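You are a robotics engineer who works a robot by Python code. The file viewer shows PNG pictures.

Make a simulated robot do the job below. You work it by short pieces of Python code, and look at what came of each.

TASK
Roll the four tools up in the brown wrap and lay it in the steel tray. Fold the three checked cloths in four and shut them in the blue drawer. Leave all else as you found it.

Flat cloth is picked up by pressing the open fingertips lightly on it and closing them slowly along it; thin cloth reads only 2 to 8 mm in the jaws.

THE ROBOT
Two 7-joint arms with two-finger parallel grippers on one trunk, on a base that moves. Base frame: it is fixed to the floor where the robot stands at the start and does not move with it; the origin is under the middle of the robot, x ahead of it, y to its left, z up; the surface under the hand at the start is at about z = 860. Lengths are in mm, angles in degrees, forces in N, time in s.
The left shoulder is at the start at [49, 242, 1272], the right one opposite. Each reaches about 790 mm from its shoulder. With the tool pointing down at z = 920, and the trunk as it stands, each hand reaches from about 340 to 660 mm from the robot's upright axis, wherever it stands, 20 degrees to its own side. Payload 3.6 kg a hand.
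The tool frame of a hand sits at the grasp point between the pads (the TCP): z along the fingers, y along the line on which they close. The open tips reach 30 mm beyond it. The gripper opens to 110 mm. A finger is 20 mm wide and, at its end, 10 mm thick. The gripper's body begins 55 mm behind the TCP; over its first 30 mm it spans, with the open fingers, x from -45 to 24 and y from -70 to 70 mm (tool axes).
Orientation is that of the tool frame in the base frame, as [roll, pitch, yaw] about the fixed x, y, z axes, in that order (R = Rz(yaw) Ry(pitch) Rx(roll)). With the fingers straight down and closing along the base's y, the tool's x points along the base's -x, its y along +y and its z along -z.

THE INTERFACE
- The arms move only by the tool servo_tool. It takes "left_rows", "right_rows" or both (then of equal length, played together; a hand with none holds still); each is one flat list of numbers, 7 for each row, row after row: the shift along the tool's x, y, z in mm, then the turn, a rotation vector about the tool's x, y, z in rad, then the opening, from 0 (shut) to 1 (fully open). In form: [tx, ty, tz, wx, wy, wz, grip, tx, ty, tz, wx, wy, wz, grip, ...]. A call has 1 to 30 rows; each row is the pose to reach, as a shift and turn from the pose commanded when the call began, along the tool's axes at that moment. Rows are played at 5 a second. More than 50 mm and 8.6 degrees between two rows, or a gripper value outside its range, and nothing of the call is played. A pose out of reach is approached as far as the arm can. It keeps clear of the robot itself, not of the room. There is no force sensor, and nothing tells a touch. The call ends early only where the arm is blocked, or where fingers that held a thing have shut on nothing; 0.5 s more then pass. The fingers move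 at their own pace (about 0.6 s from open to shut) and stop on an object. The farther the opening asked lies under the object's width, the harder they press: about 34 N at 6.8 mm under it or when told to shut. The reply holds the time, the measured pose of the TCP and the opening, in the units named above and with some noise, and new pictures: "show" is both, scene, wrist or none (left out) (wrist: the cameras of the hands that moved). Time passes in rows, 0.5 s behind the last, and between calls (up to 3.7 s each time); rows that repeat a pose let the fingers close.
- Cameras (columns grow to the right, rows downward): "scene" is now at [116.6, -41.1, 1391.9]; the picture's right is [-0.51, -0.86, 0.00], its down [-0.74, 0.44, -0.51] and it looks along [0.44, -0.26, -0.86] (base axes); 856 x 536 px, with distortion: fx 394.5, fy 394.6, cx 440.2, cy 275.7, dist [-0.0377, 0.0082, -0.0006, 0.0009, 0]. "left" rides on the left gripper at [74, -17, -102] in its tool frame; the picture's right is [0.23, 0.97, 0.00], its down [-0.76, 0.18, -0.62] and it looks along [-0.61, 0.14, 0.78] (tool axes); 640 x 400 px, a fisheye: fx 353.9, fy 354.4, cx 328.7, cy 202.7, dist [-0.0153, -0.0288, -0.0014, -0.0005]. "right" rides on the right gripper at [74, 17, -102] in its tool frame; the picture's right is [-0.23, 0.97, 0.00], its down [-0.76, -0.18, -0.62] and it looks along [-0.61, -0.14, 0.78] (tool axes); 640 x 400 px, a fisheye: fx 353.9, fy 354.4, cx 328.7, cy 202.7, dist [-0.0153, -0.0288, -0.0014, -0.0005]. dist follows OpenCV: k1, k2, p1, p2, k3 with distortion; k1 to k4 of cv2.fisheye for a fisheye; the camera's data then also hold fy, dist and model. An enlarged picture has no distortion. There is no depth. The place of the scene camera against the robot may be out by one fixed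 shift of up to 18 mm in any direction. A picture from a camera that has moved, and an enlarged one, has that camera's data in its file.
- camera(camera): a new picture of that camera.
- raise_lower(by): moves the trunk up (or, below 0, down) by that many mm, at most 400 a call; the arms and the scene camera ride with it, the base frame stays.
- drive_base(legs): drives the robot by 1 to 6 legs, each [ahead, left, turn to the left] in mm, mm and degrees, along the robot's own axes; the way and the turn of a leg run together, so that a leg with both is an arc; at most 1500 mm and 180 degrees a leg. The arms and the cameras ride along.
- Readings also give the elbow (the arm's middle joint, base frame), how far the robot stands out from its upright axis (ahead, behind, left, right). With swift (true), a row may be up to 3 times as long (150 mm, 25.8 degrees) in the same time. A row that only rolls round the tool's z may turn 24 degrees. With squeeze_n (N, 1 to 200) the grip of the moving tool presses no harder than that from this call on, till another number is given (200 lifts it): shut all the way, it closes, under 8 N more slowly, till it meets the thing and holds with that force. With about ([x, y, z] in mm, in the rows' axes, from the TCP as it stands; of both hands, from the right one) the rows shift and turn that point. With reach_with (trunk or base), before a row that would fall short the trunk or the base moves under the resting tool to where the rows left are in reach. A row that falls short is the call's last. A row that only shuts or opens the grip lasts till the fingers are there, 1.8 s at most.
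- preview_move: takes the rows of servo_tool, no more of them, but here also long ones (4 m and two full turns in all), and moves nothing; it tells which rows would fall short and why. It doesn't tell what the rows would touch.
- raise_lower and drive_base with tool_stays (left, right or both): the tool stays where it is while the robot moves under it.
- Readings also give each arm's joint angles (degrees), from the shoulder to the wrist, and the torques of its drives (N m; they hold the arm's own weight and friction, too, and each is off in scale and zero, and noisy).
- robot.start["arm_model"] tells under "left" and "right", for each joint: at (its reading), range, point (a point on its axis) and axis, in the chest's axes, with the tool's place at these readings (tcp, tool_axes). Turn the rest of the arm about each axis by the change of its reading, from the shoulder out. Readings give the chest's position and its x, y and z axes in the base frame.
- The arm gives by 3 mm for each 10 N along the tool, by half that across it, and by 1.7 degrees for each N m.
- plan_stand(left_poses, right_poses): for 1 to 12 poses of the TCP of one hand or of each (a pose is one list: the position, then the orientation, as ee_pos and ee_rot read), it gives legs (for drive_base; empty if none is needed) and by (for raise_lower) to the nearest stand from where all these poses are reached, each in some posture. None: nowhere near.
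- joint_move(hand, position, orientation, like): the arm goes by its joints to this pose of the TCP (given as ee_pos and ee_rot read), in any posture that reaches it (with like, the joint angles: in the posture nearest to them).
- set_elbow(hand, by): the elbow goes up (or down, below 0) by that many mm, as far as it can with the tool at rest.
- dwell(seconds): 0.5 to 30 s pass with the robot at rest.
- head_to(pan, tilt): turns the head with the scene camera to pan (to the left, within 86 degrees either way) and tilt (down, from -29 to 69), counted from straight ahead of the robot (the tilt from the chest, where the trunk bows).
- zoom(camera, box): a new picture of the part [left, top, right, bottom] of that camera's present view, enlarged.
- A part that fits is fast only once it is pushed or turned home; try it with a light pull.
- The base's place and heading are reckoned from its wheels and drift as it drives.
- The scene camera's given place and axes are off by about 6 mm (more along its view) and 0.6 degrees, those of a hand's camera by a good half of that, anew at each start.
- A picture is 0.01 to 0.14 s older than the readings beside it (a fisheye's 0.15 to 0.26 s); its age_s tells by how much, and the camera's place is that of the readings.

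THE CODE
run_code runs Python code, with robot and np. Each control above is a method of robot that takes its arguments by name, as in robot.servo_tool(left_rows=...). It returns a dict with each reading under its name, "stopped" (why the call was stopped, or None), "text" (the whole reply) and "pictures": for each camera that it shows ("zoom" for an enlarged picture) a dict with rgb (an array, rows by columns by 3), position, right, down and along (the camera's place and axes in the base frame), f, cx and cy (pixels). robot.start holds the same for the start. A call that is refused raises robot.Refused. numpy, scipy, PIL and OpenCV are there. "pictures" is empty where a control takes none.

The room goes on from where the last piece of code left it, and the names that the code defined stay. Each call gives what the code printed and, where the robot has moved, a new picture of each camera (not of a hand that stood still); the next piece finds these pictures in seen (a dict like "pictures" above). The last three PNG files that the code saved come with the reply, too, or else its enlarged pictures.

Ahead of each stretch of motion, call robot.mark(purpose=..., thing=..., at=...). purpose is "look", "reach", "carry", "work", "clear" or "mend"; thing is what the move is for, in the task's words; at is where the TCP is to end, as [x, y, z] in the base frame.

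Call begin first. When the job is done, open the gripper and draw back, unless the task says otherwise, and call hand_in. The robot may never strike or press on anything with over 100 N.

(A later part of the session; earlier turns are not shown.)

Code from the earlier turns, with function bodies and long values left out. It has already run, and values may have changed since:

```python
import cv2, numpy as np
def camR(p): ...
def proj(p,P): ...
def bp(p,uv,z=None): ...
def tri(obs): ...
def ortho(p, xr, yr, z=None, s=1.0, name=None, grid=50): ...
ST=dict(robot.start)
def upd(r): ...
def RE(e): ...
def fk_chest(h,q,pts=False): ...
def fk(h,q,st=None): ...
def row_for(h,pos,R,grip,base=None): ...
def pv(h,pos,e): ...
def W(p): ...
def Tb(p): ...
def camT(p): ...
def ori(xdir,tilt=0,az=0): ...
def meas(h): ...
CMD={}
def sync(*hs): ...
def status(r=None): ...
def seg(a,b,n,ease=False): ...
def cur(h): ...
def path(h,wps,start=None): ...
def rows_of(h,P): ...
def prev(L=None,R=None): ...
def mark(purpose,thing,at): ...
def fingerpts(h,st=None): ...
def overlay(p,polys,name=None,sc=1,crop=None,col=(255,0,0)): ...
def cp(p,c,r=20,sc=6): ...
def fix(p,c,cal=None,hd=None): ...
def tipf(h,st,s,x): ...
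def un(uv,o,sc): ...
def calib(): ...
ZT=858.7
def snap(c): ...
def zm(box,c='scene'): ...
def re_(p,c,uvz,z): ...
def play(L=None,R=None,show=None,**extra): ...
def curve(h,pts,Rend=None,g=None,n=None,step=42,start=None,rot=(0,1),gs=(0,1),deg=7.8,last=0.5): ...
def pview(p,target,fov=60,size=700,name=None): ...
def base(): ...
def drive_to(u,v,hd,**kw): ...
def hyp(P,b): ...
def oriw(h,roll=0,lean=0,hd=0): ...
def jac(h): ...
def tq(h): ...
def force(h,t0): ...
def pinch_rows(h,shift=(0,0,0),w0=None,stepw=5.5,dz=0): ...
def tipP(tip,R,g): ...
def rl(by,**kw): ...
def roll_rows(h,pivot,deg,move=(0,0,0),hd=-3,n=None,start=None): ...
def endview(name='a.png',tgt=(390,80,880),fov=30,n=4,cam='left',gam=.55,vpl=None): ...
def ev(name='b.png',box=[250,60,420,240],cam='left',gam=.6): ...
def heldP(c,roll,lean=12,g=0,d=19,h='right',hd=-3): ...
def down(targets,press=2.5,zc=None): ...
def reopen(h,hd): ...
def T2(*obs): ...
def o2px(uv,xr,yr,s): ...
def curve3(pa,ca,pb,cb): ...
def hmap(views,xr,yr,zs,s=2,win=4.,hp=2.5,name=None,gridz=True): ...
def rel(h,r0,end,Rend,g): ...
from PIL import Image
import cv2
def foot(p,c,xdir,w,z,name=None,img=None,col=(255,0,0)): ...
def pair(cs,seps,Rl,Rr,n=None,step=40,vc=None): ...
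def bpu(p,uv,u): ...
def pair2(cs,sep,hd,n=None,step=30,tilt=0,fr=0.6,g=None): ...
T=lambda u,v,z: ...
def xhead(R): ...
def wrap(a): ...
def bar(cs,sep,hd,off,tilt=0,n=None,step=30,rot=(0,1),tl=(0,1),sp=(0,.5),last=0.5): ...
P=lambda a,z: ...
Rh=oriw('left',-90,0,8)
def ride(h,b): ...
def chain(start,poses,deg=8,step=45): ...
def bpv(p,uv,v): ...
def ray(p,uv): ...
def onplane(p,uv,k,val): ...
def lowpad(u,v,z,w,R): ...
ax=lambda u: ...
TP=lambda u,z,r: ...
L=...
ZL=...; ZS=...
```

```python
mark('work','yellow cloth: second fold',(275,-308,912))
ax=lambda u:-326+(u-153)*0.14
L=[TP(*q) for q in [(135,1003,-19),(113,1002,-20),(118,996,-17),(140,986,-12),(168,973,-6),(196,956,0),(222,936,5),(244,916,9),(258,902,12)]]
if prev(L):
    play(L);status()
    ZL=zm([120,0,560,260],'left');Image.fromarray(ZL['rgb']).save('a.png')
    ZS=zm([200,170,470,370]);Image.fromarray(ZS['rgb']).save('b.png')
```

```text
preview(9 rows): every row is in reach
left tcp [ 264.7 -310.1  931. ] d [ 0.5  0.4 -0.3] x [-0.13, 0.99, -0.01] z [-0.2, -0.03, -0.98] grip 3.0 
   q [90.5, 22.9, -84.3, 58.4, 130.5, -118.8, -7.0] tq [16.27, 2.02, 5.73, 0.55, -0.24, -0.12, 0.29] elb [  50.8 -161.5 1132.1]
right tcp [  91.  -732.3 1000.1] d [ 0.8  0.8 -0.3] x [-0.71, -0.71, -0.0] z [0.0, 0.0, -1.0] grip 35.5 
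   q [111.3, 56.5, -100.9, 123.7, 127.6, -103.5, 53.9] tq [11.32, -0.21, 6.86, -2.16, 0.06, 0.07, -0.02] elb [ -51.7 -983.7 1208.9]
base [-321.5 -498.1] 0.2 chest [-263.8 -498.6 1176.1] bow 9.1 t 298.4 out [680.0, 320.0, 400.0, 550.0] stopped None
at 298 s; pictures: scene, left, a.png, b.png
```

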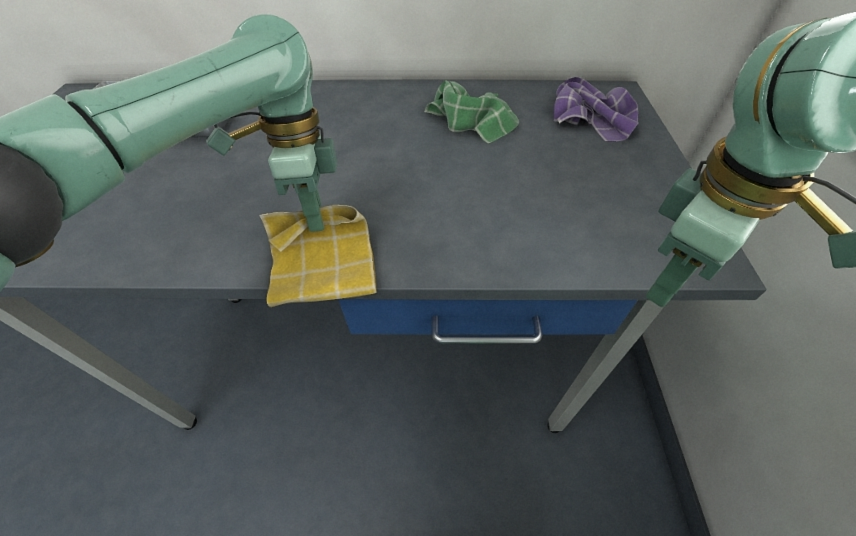

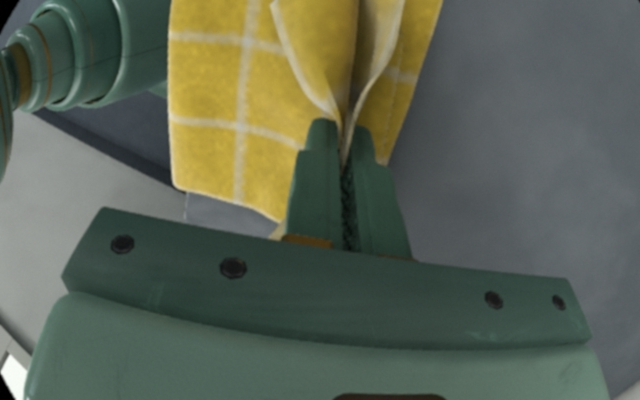

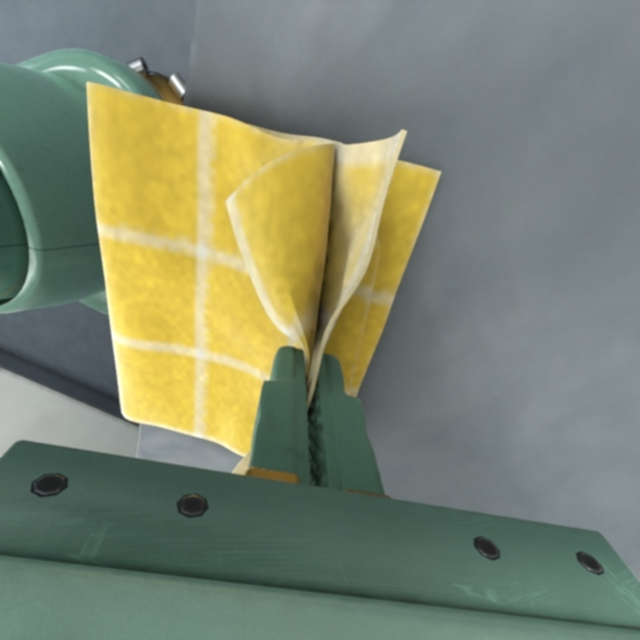

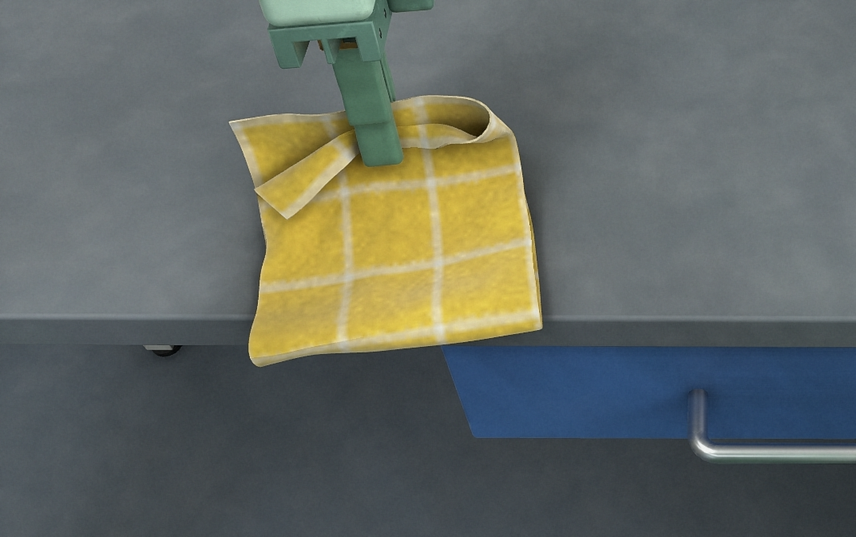

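```python
print('B',bp(ZL,(441,172),ZT+3).round(0),'r1 end',bp(ZL,(391,301),ZT+4).round(0),'r2?',bp(ZL,(358,395),ZT+5).round(0))
print('C',T2((ZL,(405,130)),(ZS,(229,122))),'D',T2((ZL,(227,203)),(ZS,(288,218))),'crease L',T2((ZL,(87,83)),(ZS,(258,365))),'crease R',T2((ZL,(124,415)),(ZS,(541,329))))
print('c4 r1',T2((ZL,(202,254)),(ZS,(349,274))),'c4 r2',T2((ZL,(201,354)),(ZS,(437,263))))
for r,u in [(20,272),(25,272),(30,272)]:
    print(r,u,end=' ');prev([TP(u,885,r)])
```

```text
B [ 275. -232.  862.] r1 end [ 281. -279.  863.] r2? [ 289. -328.  864.]
C ([257.5, -231.6, 923.2], np.float64(2.0)) D ([212.2, -265.9, 896.6], np.float64(1.7)) crease L ([140.9, -256.0, 863.9], np.float64(2.8)) crease R ([163.8, -403.9, 866.5], np.float64(2.5))
c4 r1 ([196.6, -294.2, 868.4], np.float64(1.3)) c4 r2 ([204.9, -341.4, 868.0], np.float64(0.3))
20 272 preview(1 rows): every row is in reach
25 272 preview(1 rows): left hand would fall short: row 1 (row 1: the arm is stretched; short by 6.0 mm and 3.0 degrees; the last pose is in reach with the trunk moved by -150.0 mm)
30 272 preview(1 rows): left hand would fall short: row 1 (row 1: the arm is stretched; short by 12.0 mm and 7.0 degrees; the last pose is in reach with the trunk moved by -200.0 mm)
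at 298 s; pictures: scene
```

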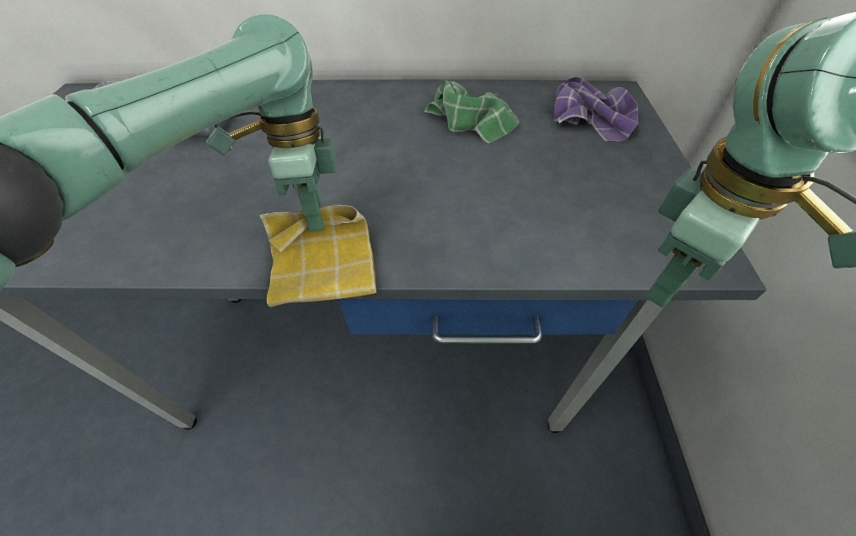

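```python
Rf=oriw('left',19,0,7.5);yv=Rf.apply([0,1,0])
t0=np.array([259,-309,886.])
mark('work','yellow cloth: second fold',tipP(t0,Rf,0)[0])
L=[tipP((259,-309.5,894),oriw('left',16,0,7.5),0),tipP(t0,Rf,0)]
play(L)
mark('clear','yellow cloth',(250,-290,1000))
L=[tipP(t0+yv*5+[0,0,2],Rf,14/110),tipP(t0+yv*13+[0,0,5],oriw('left',15,0,7.5),30/110),tipP((286,-306,886),oriw('left',9,0,7.5),36/110),tipP((302,-304,884),oriw('left',4,0,7.5),36/110),tipP((312,-302,892),oriw('left',0,0,7.5),36/110)]
L+=curve('left',[(312,-295,975),(240,-255,1005)],oriw('left',0,0,7.5),g=36,start=L[-1])
if prev(L):
    play(L);status()
    ZL=zm([120,0,560,260],'left');Image.fromarray(ZL['rgb']).save('a.png')
    ZS=zm([220,180,440,340]);Image.fromarray(ZS['rgb']).save('b.png')
```

```text
preview(9 rows): every row is in reach
left tcp [ 239.8 -254.1 1004.3] d [-0.2  0.9 -0.7] x [-0.13, 0.99, -0.01] z [0.01, -0.0, -1.0] grip 36.0 
   q [97.3, 40.5, -83.4, 84.7, 126.8, -116.4, 0.2] tq [14.99, 1.15, 6.71, 0.05, -0.26, -0.17, 0.13] elb [  10.5  -75.9 1169.2]
right tcp [  90.8 -732.2 1000.1] d [ 0.6  0.9 -0.3] x [-0.71, -0.71, -0.0] z [0.0, 0.0, -1.0] grip 35.5 
   q [111.2, 56.5, -100.9, 123.6, 127.6, -103.4, 53.8] tq [12.27, -1.23, 6.71, -1.57, 0.02, -0.15, 0.08] elb [ -52.  -984.8 1209.2]
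base [-321.5 -498.1] 0.1 chest [-264.  -498.  1176.1] bow 9.1 t 301.4 out [620.0, 320.0, 490.0, 550.0] stopped None
at 301 s; pictures: scene, left, a.png, b.png
```

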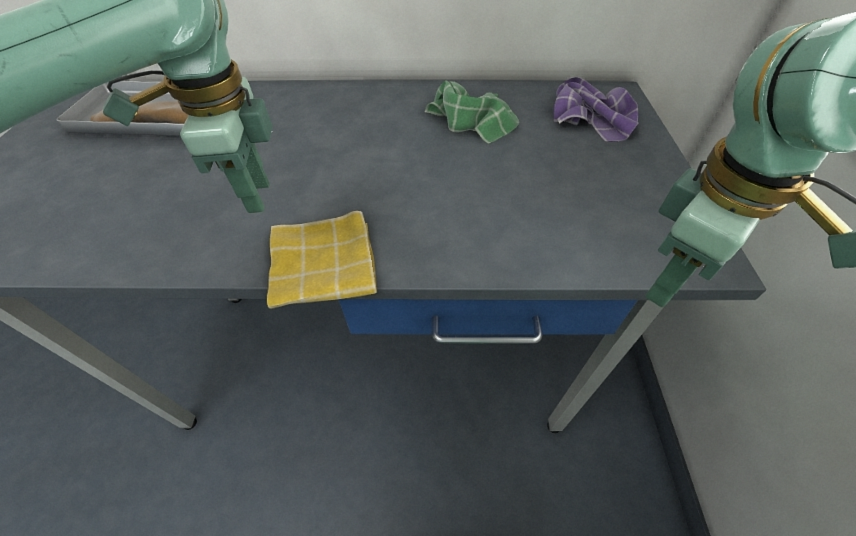

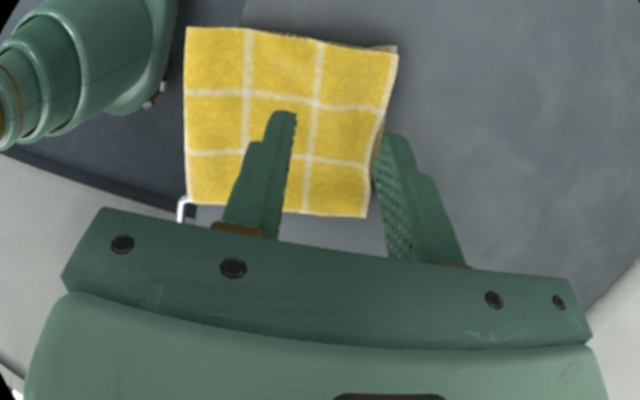

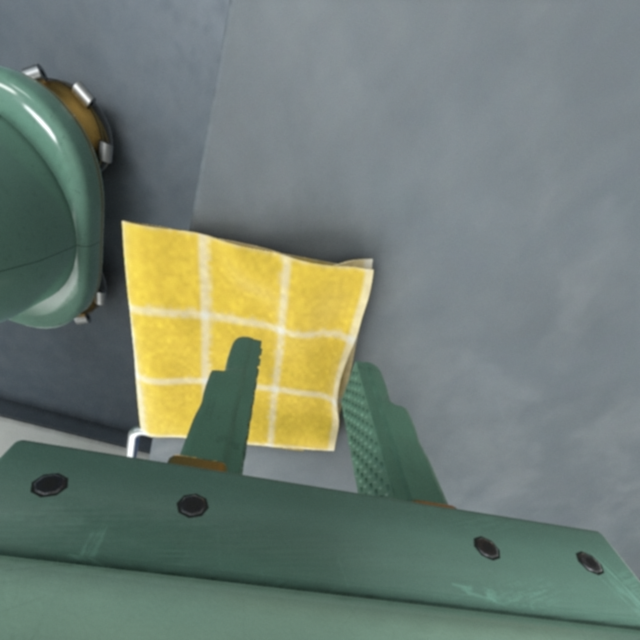

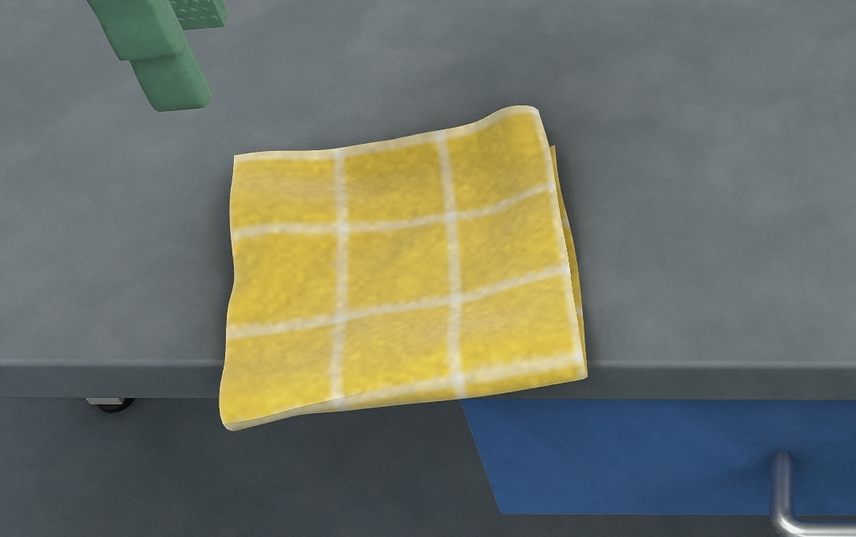

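```python
G0=zm([410,65,530,150]);Image.fromarray(G0['rgb']).save('a.png')
V0=zm([540,65,660,150]);Image.fromarray(V0['rgb']).save('b.png')
```

```text
at 301 s; pictures: a.png, b.png
```

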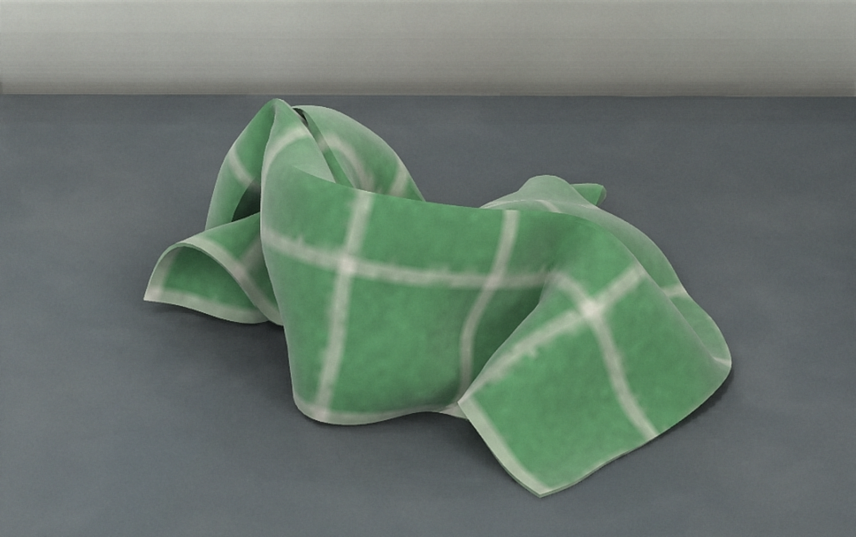

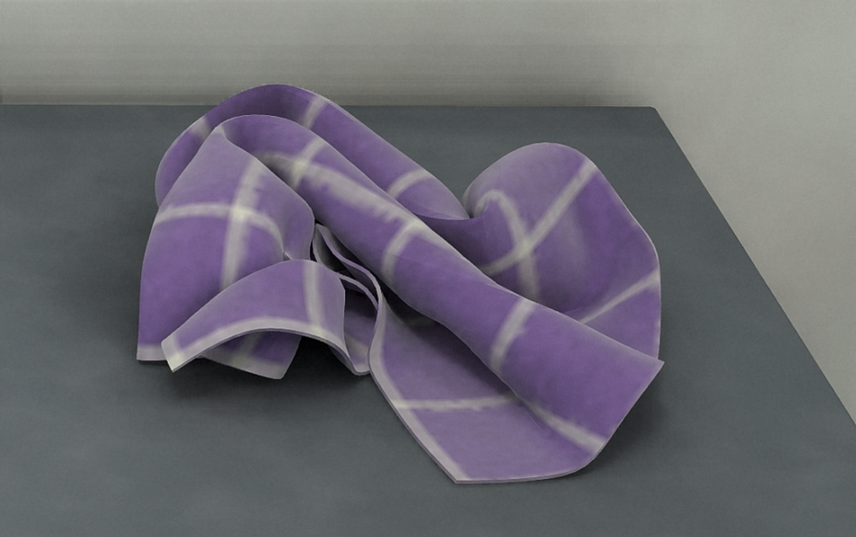

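```python
PL=snap('left');PR=snap('right')
a=zm([0,0,220,200],'left');b=zm([480,0,640,160],'right')
im=np.ascontiguousarray(a['rgb']).copy();bs=base()
for z,col in [(860,(255,0,0)),(790,(255,255,0)),(720,(0,255,255))]:
    for du in (80,110,140,170):
        q=proj(a,np.array([[bs[0]+du,bs[1]+dv,z] for dv in(-100,-50,0,50,100)]))
        cv2.polylines(im,[q.round().astype(np.int32)],False,col,1,cv2.LINE_AA);cv2.putText(im,str(du),tuple(q[-1].round().astype(int).tolist()),0,.35,col,1)
Image.fromarray(im).save('a.png');Image.fromarray(b['rgb']).save('b.png')
print(bp(G0,(145,300),862).round(0),bp(G0,(540,495),862).round(0))
print(robot.plan_stand(left_poses=[list(W(np.array([660,-480,892.])))+[180,0,180+14.3]])['text'] if False else '')
```

```text
[ 638. -462.  862.] [ 523. -589.  862.]
at 301 s; pictures: a.png, b.png
```

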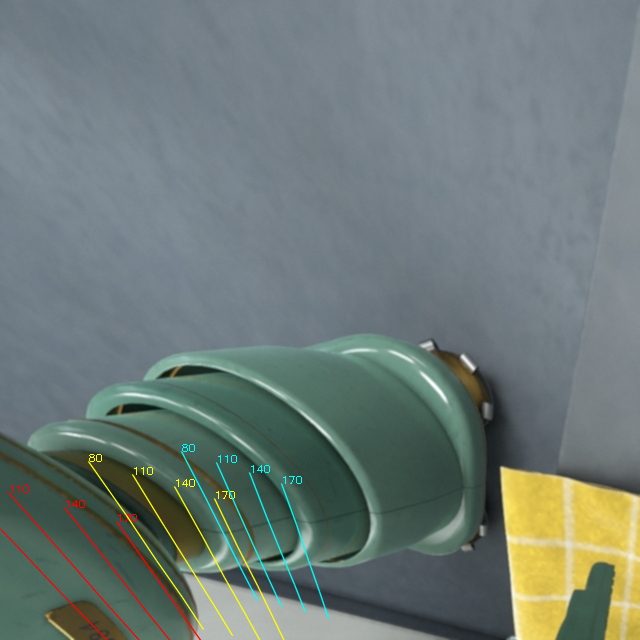

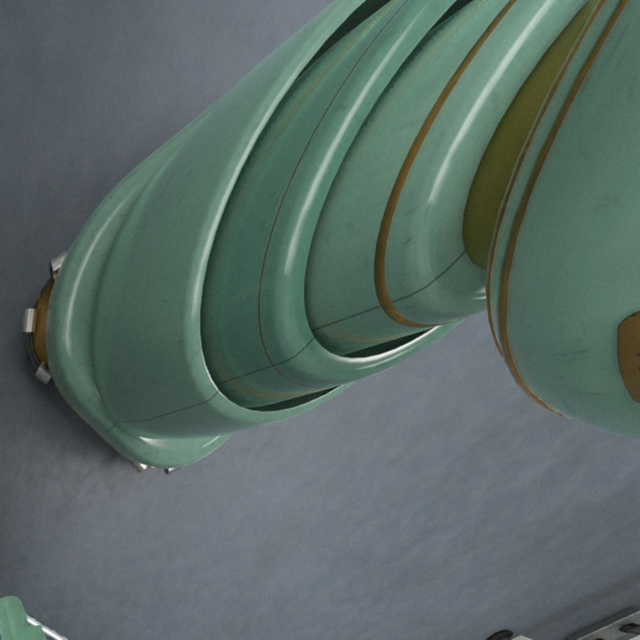

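```python
for l,r in [((470,488),(100,425)),((368,514),(220,391)),((300,526),(312,337)),((243,536),(393,301)),((200,541),(465,255))]:
    X,e=T2((a,l),(b,r));print(np.round(np.array(X)-[bs[0],bs[1],0]),e)
# belly outline in the right picture, cut with the robot's middle plane
for uv in [(487,300),(492,345),(515,385),(560,415),(610,430)]: print(onplane(b,uv,1,bs[1]-20)-[bs[0],bs[1],0])
```

```text
[183. -14. 236.] 7.6
[138.  -2. 548.] 3.2
[101.  -7. 638.] 2.0
[ 85.  -6. 699.] 4.2
[ 67.  -8. 729.] 5.0
[118.3 -20.  792.7]
[147.1 -20.  826.5]
[171.  -20.  862.3]
[186.8 -20.  895.6]
[193.5 -20.  918.1]
at 301 s; pictures: none, as the robot has not moved
```

```python
mark('reach','green checked cloth',(640,-475,892))
drive_to(-28,-535,-10)
status()
p=snap('scene');uv=proj(p,np.array([[630,-560,875.]]))[0]
G1=zm([int(uv[0]-90),int(uv[1]-58),int(uv[0]+90),int(uv[1]+55)]);Image.fromarray(G1['rgb']).save('a.png')
```

```text
left tcp [ 566.2 -399.1 1003.9] d [0. 0. 0.] x [0.06, 1.0, -0.0] z [0.0, -0.0, -1.0] grip 36.0 
   q [97.3, 40.3, -83.5, 84.3, 127.2, -116.7, 0.2] tq [14.63, 2.27, 6.72, -0.12, -0.27, -0.11, 0.21] elb [ 373.8 -182.  1168.8]
right tcp [ 332.5 -841.7  999.8] d [0. 0. 0.] x [-0.83, -0.56, -0.0] z [0.0, 0.0, -1.0] grip 35.5 
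   q [111.2, 56.5, -100.9, 123.7, 127.6, -103.4, 53.9] tq [11.86, -0.7, 7.09, -1.75, 0.02, -0.01, 0.01] elb [  146.8 -1063.3  1209. ]
base [ -29.9 -533.3] -10.3 chest [  26.2 -547.3 1176.1] bow 9.1 t 306.1 out [620.0, 300.0, 490.0, 550.0] stopped None
at 306 s; pictures: scene, right, left, a.png
```

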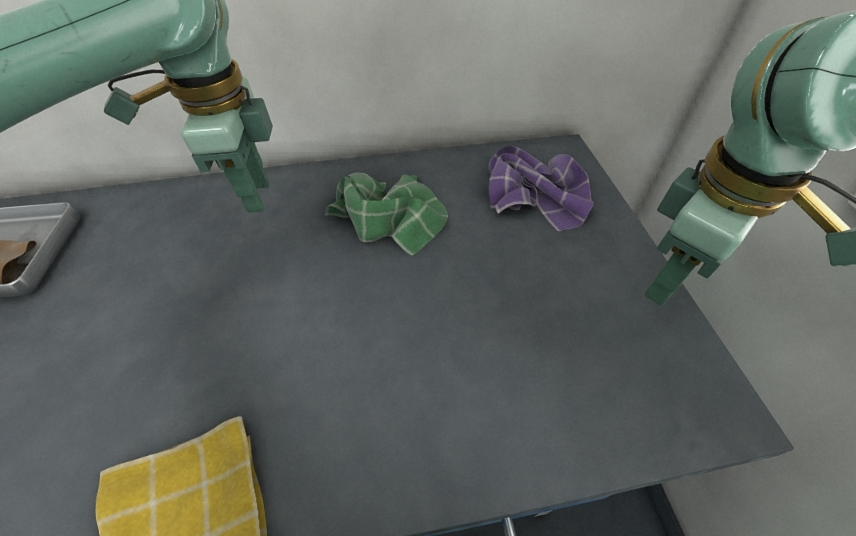

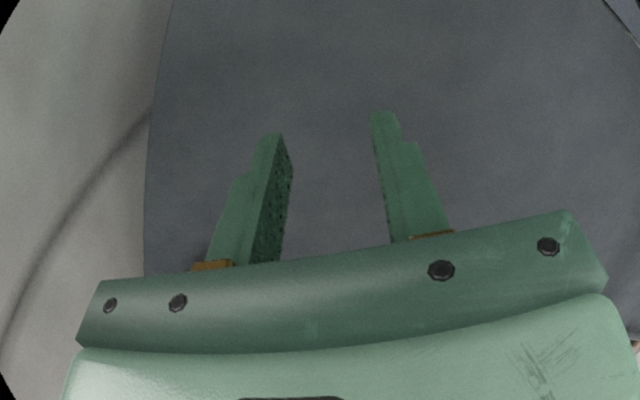

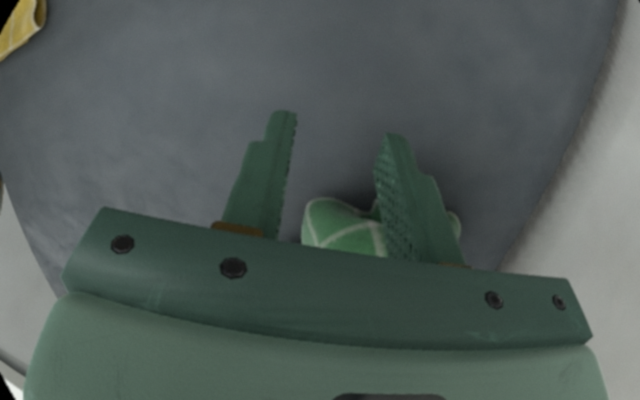

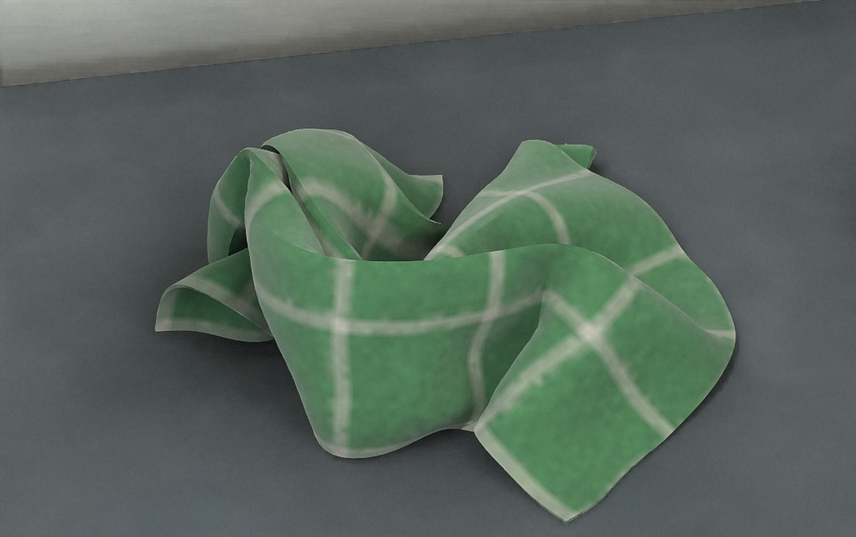

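```python
for nm,s0,s1 in [('O',(145,300),(155,330)),('O arch',(188,241),(180,284)),('O l1',(278,320),(268,338)),('O arch2',(243,277),(232,300)),('P',(540,495),(566,521)),('P l1',(460,403),(477,430)),('P side1',(652,436),(672,433)),('P side2',(730,362),(733,335)),('Pcross',(590,310),(591,333)),('mid hem',(318,421),(342,456)),('cross',(347,265),(341,325)),('top',(277,99),(248,148)),('far',(603,187),(594,147))]:
    print(nm,T2((G0,s0),(G1,s1)))
print(bp(G1,(155,330),862).round(0),bp(G1,(566,521),862).round(0),bp(G1,(477,430),862).round(0),bp(G1,(672,433),862).round(0))
a=zm([315,185,375,230]);Image.fromarray(a['rgb']).save('a.png')
```

```text
O ([635.4, -462.0, 863.7], np.float64(0.1))
O arch ([626.7, -476.7, 889.9], np.float64(0.6))
O l1 ([615.6, -504.3, 869.5], np.float64(3.4))
O arch2 ([628.8, -493.3, 877.1], np.float64(2.5))
P ([525.1, -589.3, 860.5], np.float64(0.2))
P l1 ([560.6, -565.6, 870.7], np.float64(0.5))
P side1 ([555.7, -628.9, 861.7], np.float64(0.9))
P side2 ([594.2, -658.1, 864.9], np.float64(0.2))
Pcross ([571.9, -606.0, 896.2], np.float64(0.6))
mid hem ([568.2, -520.4, 859.4], np.float64(0.7))
cross ([577.8, -528.3, 908.0], np.float64(0.5))
top ([644.4, -506.5, 928.1], np.float64(0.0))
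far ([695.0, -625.2, 872.2], np.float64(0.7))
[ 637. -462.  862.] [ 524. -589.  862.] [ 569. -566.  862.] [ 555. -630.  862.]
at 306 s; pictures: a.png
```

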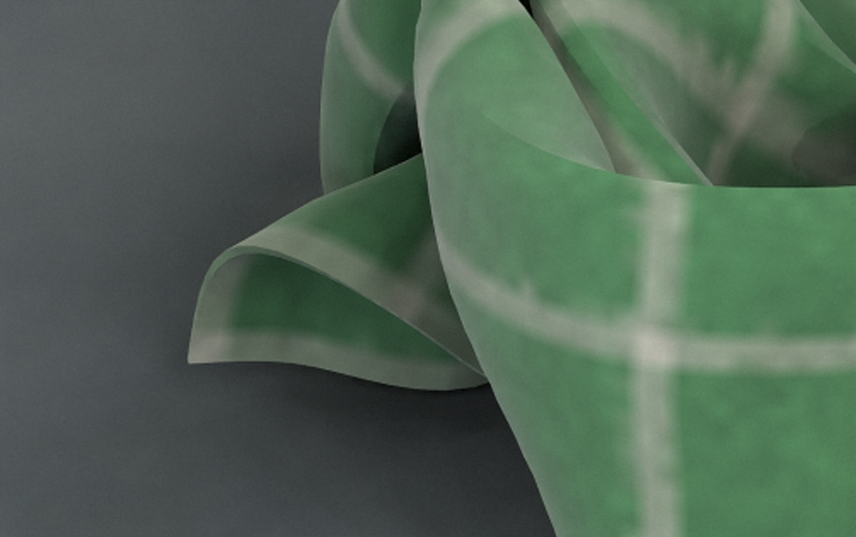

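```python
mark('reach','corner of the green cloth',(632,-480,905))
L=curve('left',[(615,-450,985),(630,-476,955)],ori(105),g=38,step=30)
R=curve('right',[(420,-740,995),(495,-650,965)],ori(303),g=33,step=36)
if prev(L,R):
    play(L,R);status()
    ZL=zm([200,40,480,260],'left');Image.fromarray(ZL['rgb']).save('a.png')
    ZR=zm([160,40,520,270],'right');Image.fromarray(ZR['rgb']).save('b.png')
    G2=zm([305,160,425,245]);Image.fromarray(G2['rgb']).save('c.png')
```

```text
preview(11 rows): every row is in reach
left tcp [ 629.6 -475.6  955. ] d [-0.4  0.4  0. ] x [-0.26, 0.97, -0.0] z [-0.0, -0.0, -1.0] grip 36.0 
   q [93.9, 18.5, -84.5, 52.0, 119.0, -109.5, 3.7] tq [17.12, 1.24, 5.39, -0.19, -0.27, -0.14, 0.18] elb [ 401.  -297.3 1149. ]
right tcp [ 494.5 -649.5  964.4] d [-0.5  0.5 -0.6] x [0.55, -0.84, -0.0] z [-0.0, 0.0, -1.0] grip 32.5 
   q [93.2, 9.5, -84.5, 74.7, 120.8, -113.6, -31.5] tq [17.16, 0.48, 7.21, -0.41, -0.02, 0.02, 0.08] elb [ 303.4 -866.8 1144.1]
base [ -30.  -533.3] -10.3 chest [  26.1 -547.1 1176.1] bow 9.1 t 308.7 out [700.0, 300.0, 380.0, 330.0] stopped None
at 309 s; pictures: scene, right, left, a.png, b.png, c.png
```

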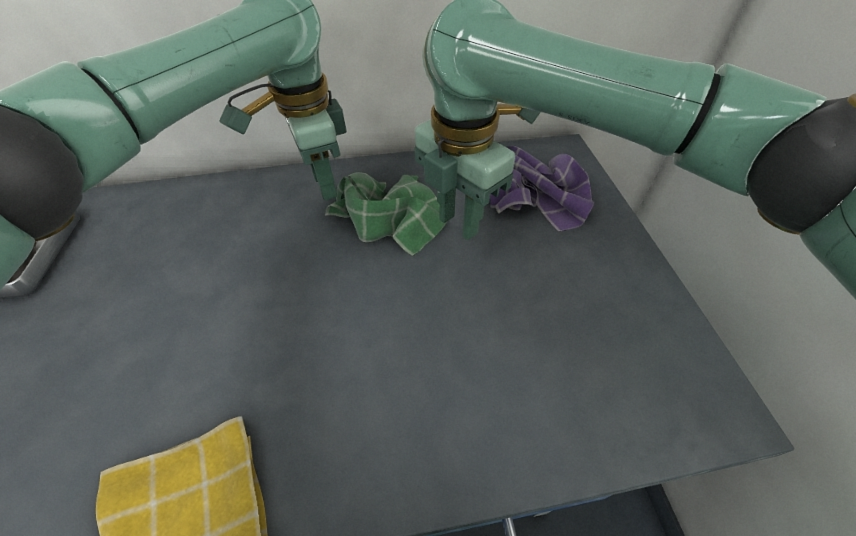

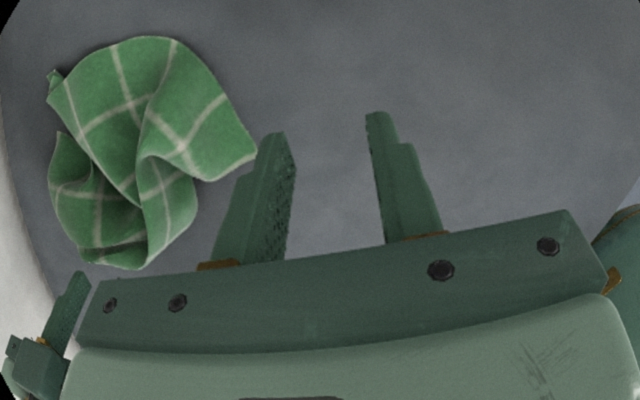

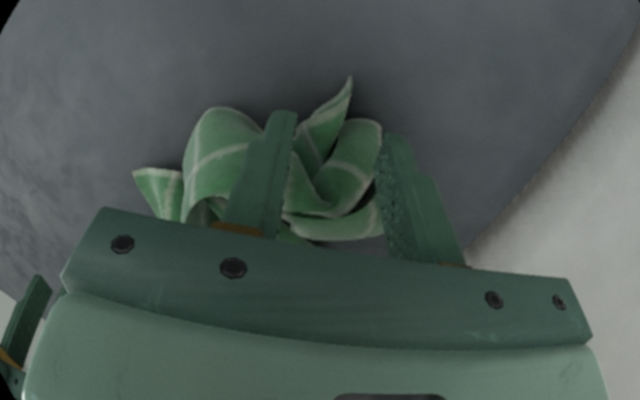

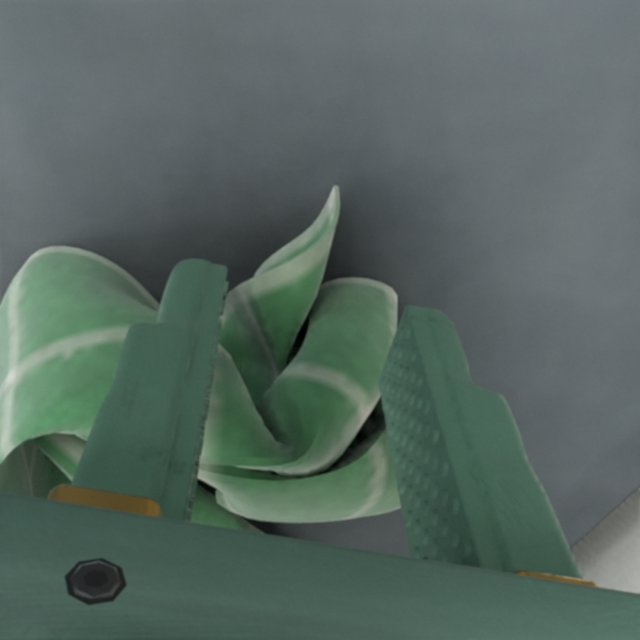

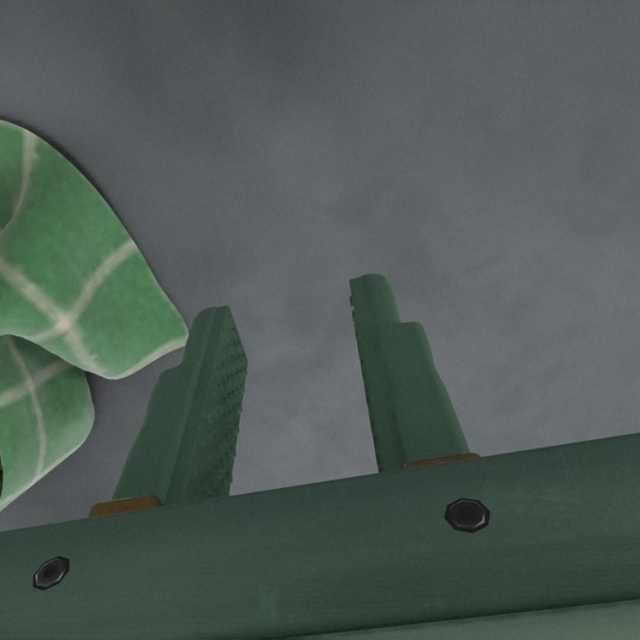

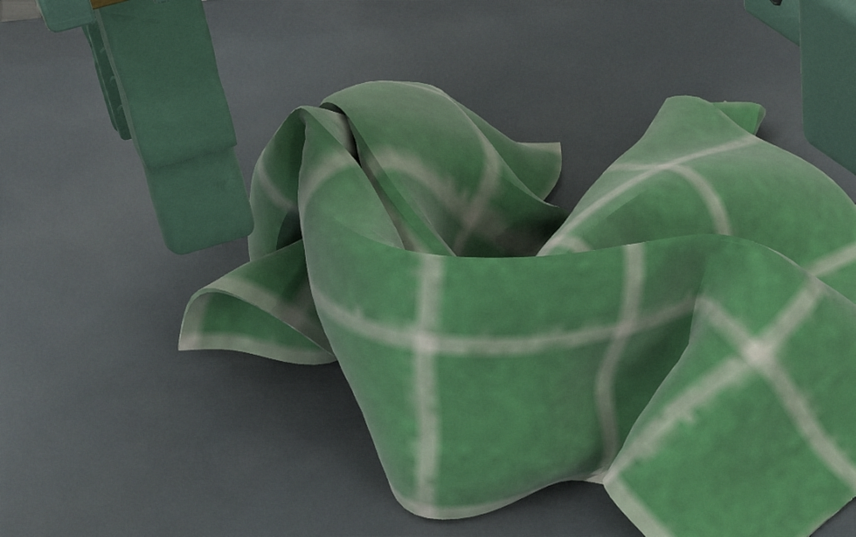

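```python
print('O',T2((G2,(179,350)),(ZL,(336,186))),'arch',T2((G2,(215,287)),(ZL,(305,262))),'l1',T2((G2,(290,318)),(ZL,(243,290))))
print('ridge end',T2((G2,(302,241)),(ZL,(292,350))),'next loop',T2((G2,(250,255)),(ZL,(385,285))))
im=foot(ZL,(630,-478),100,34,878);foot(ZL,(630,-478),100,34,895,'a.png',img=im,col=(255,255,0))
im=foot(G2,(626,-481),100,34,878);foot(G2,(626,-481),100,34,895,'b.png',img=im,col=(255,255,0));
PR=snap('right');print('P',bp(ZR,(188,335),862).round(1),'side1',bp(ZR,(133,244),862).round(1),'l1',T2((ZR,(105,377)),(G2,(606,482))))
```

```text
O ([632.5, -461.8, 865.1], np.float64(1.2)) arch ([630.3, -476.1, 886.8], np.float64(0.6)) l1 ([620.5, -493.3, 881.8], np.float64(1.0))
ridge end ([638.6, -498.9, 890.8], np.float64(0.9)) next loop ([659.9, -480.6, 868.7], np.float64(3.0))
P [ 523.2 -589.5  862. ] side1 [ 553.6 -623.3  862. ] l1 ([552.8, -566.0, 878.5], np.float64(0.2))
at 309 s; pictures: a.png, b.png
```

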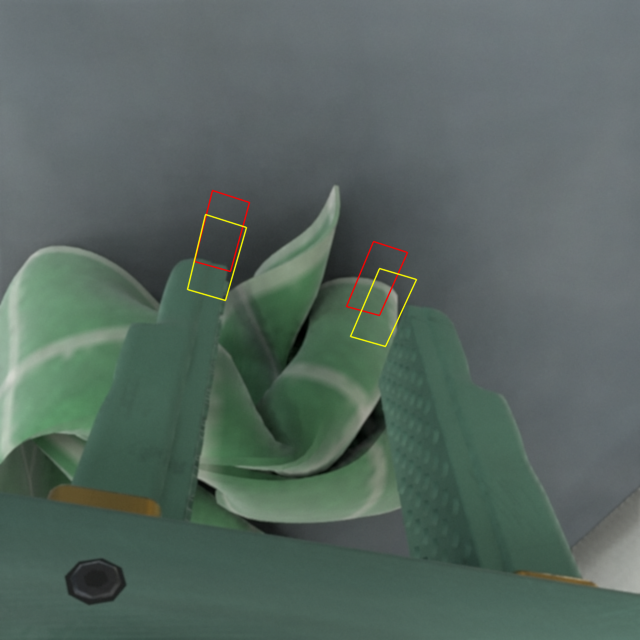

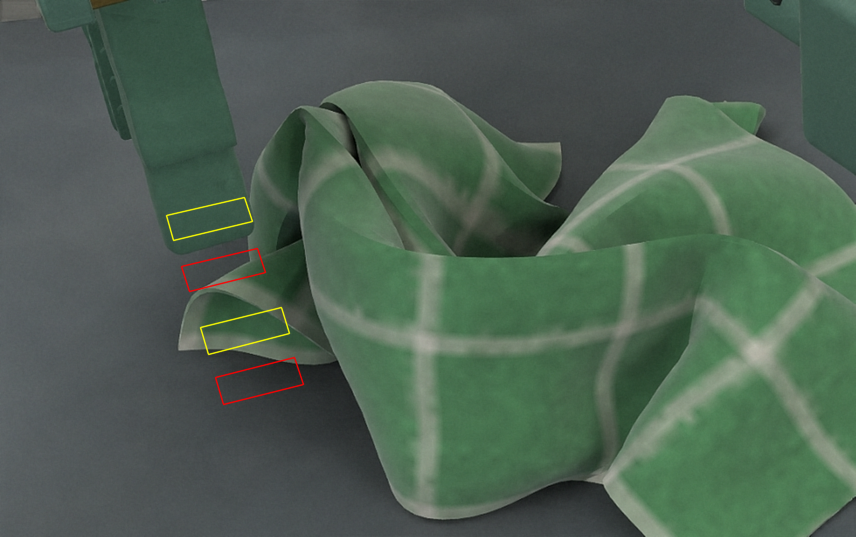

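```python
L=path('left',[((630,-473,925),ori(100),26,-2),((630,-473,899),None,26,-3)])
L+=[(L[-1][0],L[-1][1],0)]*3
play(L);print(ST['left_grip_width'])
ZL=zm([200,40,480,260],'left');Image.fromarray(ZL['rgb']).save('a.png')
if ST['left_grip_width']>0.8:
    mark('work','green cloth: draw the corner out',(612,-405,912))
    L=path('left',[((628,-465,907),None,0,-1),((612,-405,912),ori(125),0,22)])
    if prev(L): play(L)
    status()
    G2=zm([265,160,465,285]);Image.fromarray(G2['rgb']).save('b.png')
    ZR=zm([30,20,330,280],'right');Image.fromarray(ZR['rgb']).save('c.png')
```

```text
2.0
preview(5 rows): every row is in reach
left tcp [ 611.4 -404.9  911.6] d [-0.6  0.1 -0.4] x [-0.57, 0.82, -0.0] z [0.0, -0.0, -1.0] grip 2.0 
   q [89.2, 32.0, -85.8, 66.2, 115.1, -103.4, 21.6] tq [16.06, 1.43, 6.12, 0.32, -0.29, -0.17, 0.19] elb [ 385.5 -224.3 1127.9]
right tcp [ 494.5 -650.   964.5] d [-0.5  0.  -0.5] x [0.54, -0.84, -0.0] z [0.0, 0.0, -1.0] grip 32.5 
   q [93.2, 9.7, -84.5, 74.9, 120.6, -113.4, -31.3] tq [17.83, -0.13, 7.15, -0.56, 0.02, -0.07, -0.01] elb [ 303.  -867.8 1144. ]
base [ -30.  -533.3] -10.3 chest [  26.2 -547.1 1176.1] bow 9.1 t 312.5 out [660.0, 300.0, 450.0, 330.0] stopped None
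at 313 s; pictures: scene, left, a.png, b.png, c.png
```

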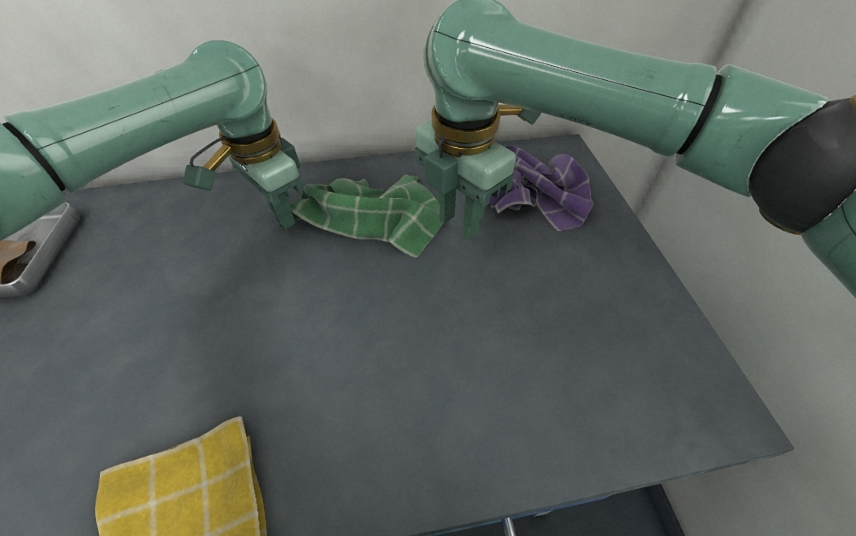

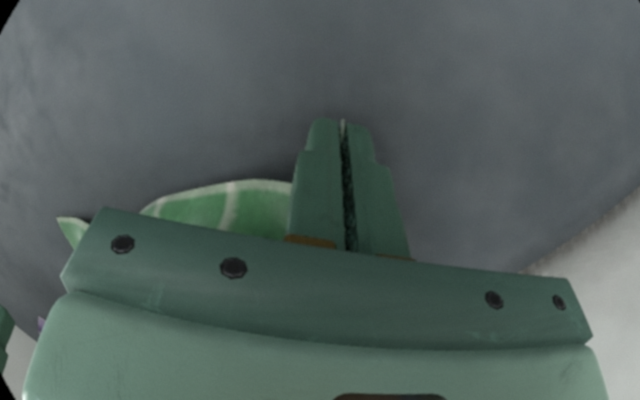

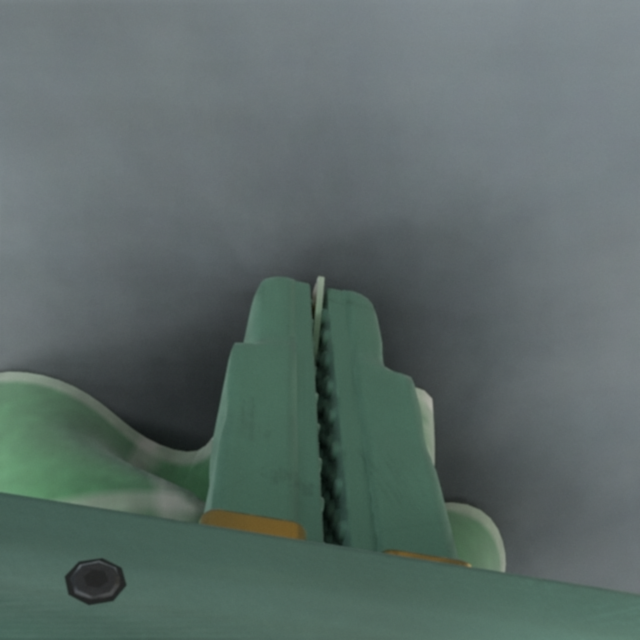

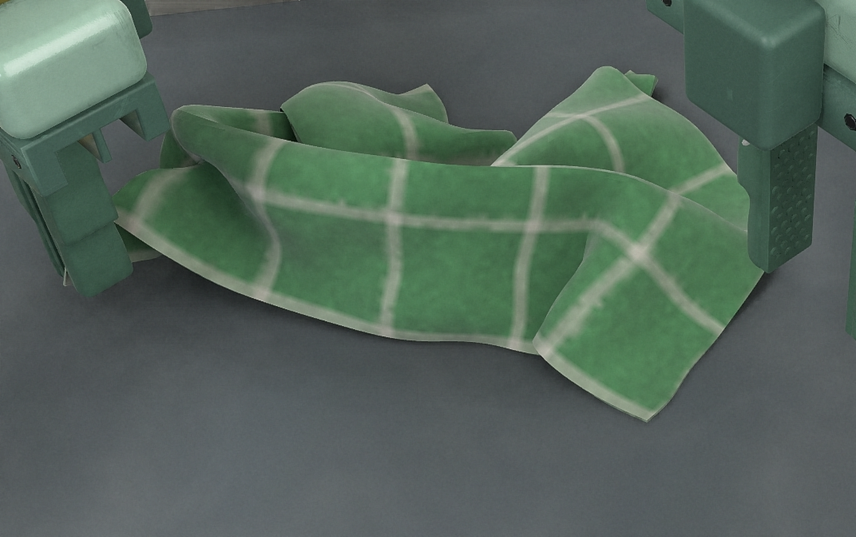

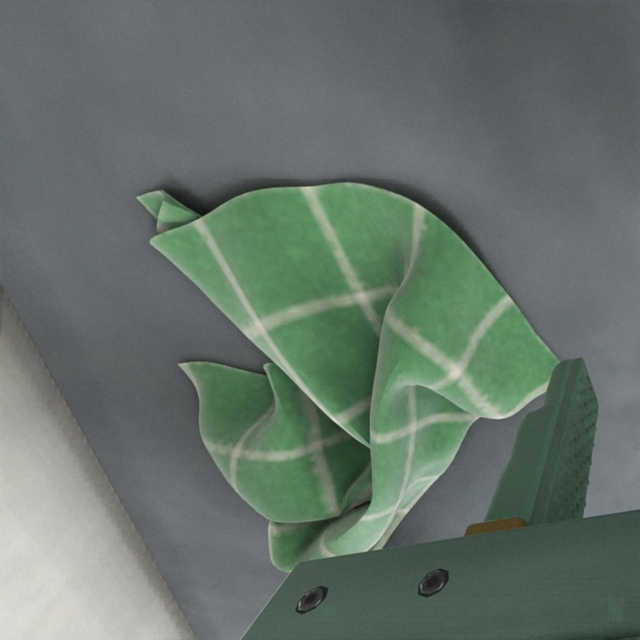

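```python
print('P',bp(G2,(648,420),862).round(1),'side1',T2((G2,(722,331)),(ZR,(508,297))),'l5',T2((G2,(536,343)),(ZR,(495,418))),'cross',T2((G2,(637,256)),(ZR,(455,371))))
print('l2',bp(G2,(262,299),864).round(0),'l3',bp(G2,(387,334),862).round(0),'l4',bp(G2,(518,351),862).round(0))
im=foot(G2,(542,-587),305,31,863,'a.png');im=foot(ZR,(540,-587),305,31,863,'b.png')
```

```text
P [ 518.4 -595.   862. ] side1 ([552.6, -628.9, 864.1], np.float64(1.3)) l5 ([548.1, -562.1, 873.5], np.float64(3.3)) cross ([564.7, -600.9, 895.0], np.float64(1.6))
l2 [ 602. -462.  864.] l3 [ 577. -507.  862.] l4 [ 560. -553.  862.]
at 313 s; pictures: a.png, b.png
```

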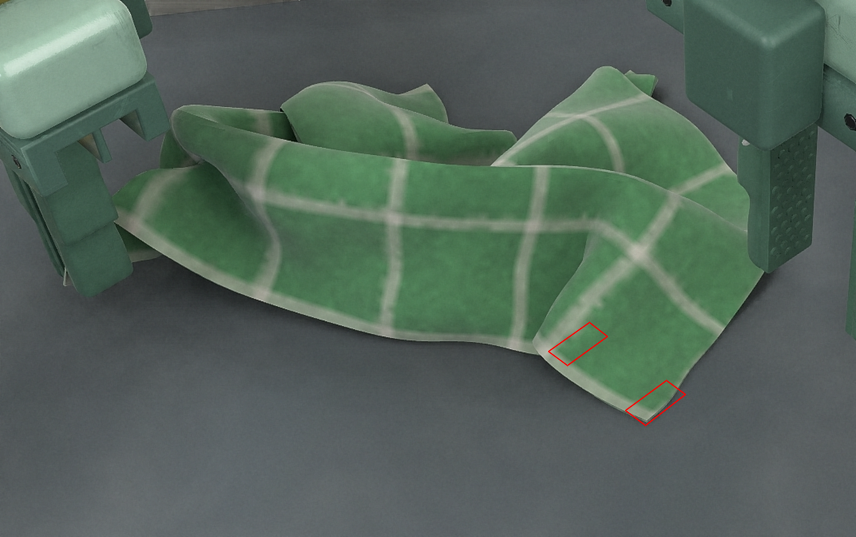

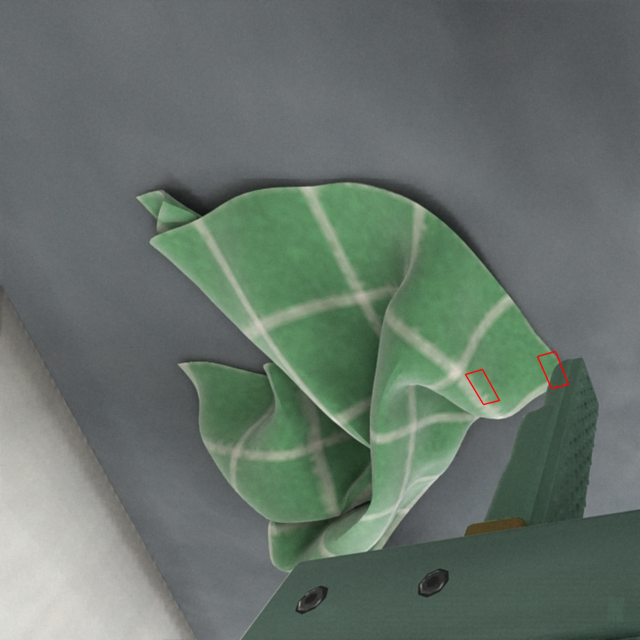

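```python
mark('reach','second corner of the green cloth',(537,-586,889))
R=curve('right',[(530,-595,940),(537,-586,925),(537,-586,900)],ori(312),g=31,step=28,rot=(0,.6))
R+=path('right',[((537,-586,887.8),None,31,-3)],start=R[-1])
if prev(None,R): play(None,R)
gr=meas('right')[0][2]-CMD['right'][0][2];print(gr,ST['right_grip_width'])
ZR=zm([190,40,470,260],'right');Image.fromarray(ZR['rgb']).save('a.png')
play(None,pinch_rows('right',dz=0 if gr>1.6 else -1.5)[:-1])
status()
G2=zm([265,160,465,285]);Image.fromarray(G2['rgb']).save('b.png')
```

```text
preview(8 rows): every row is in reach
2.6000000000000227 28.5
left tcp [ 611.2 -404.3  911.5] d [-0.8  0.7 -0.5] x [-0.58, 0.82, -0.0] z [0.0, -0.0, -1.0] grip 2.0 
   q [89.2, 32.0, -85.8, 66.0, 115.2, -103.4, 21.9] tq [15.99, 2.64, 6.26, -0.09, -0.53, -0.25, 0.21] elb [ 385.5 -224.3 1127.9]
right tcp [ 537.3 -584.9  890.4] d [0.3 1.1 2.6] x [0.67, -0.74, -0.0] z [0.0, 0.0, -1.0] grip 0.0 
   q [85.2, -10.3, -82.2, 43.0, 106.4, -104.9, -56.9] tq [14.44, -0.5, 3.32, -0.23, -0.15, -0.5, 0.06] elb [ 305.1 -759.1 1104.9]
base [ -30.  -533.3] -10.3 chest [  26.  -546.7 1176.1] bow 9.1 t 317.5 out [660.0, 300.0, 450.0, 300.0] stopped None
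at 318 s; pictures: scene, right, a.png, b.png
```

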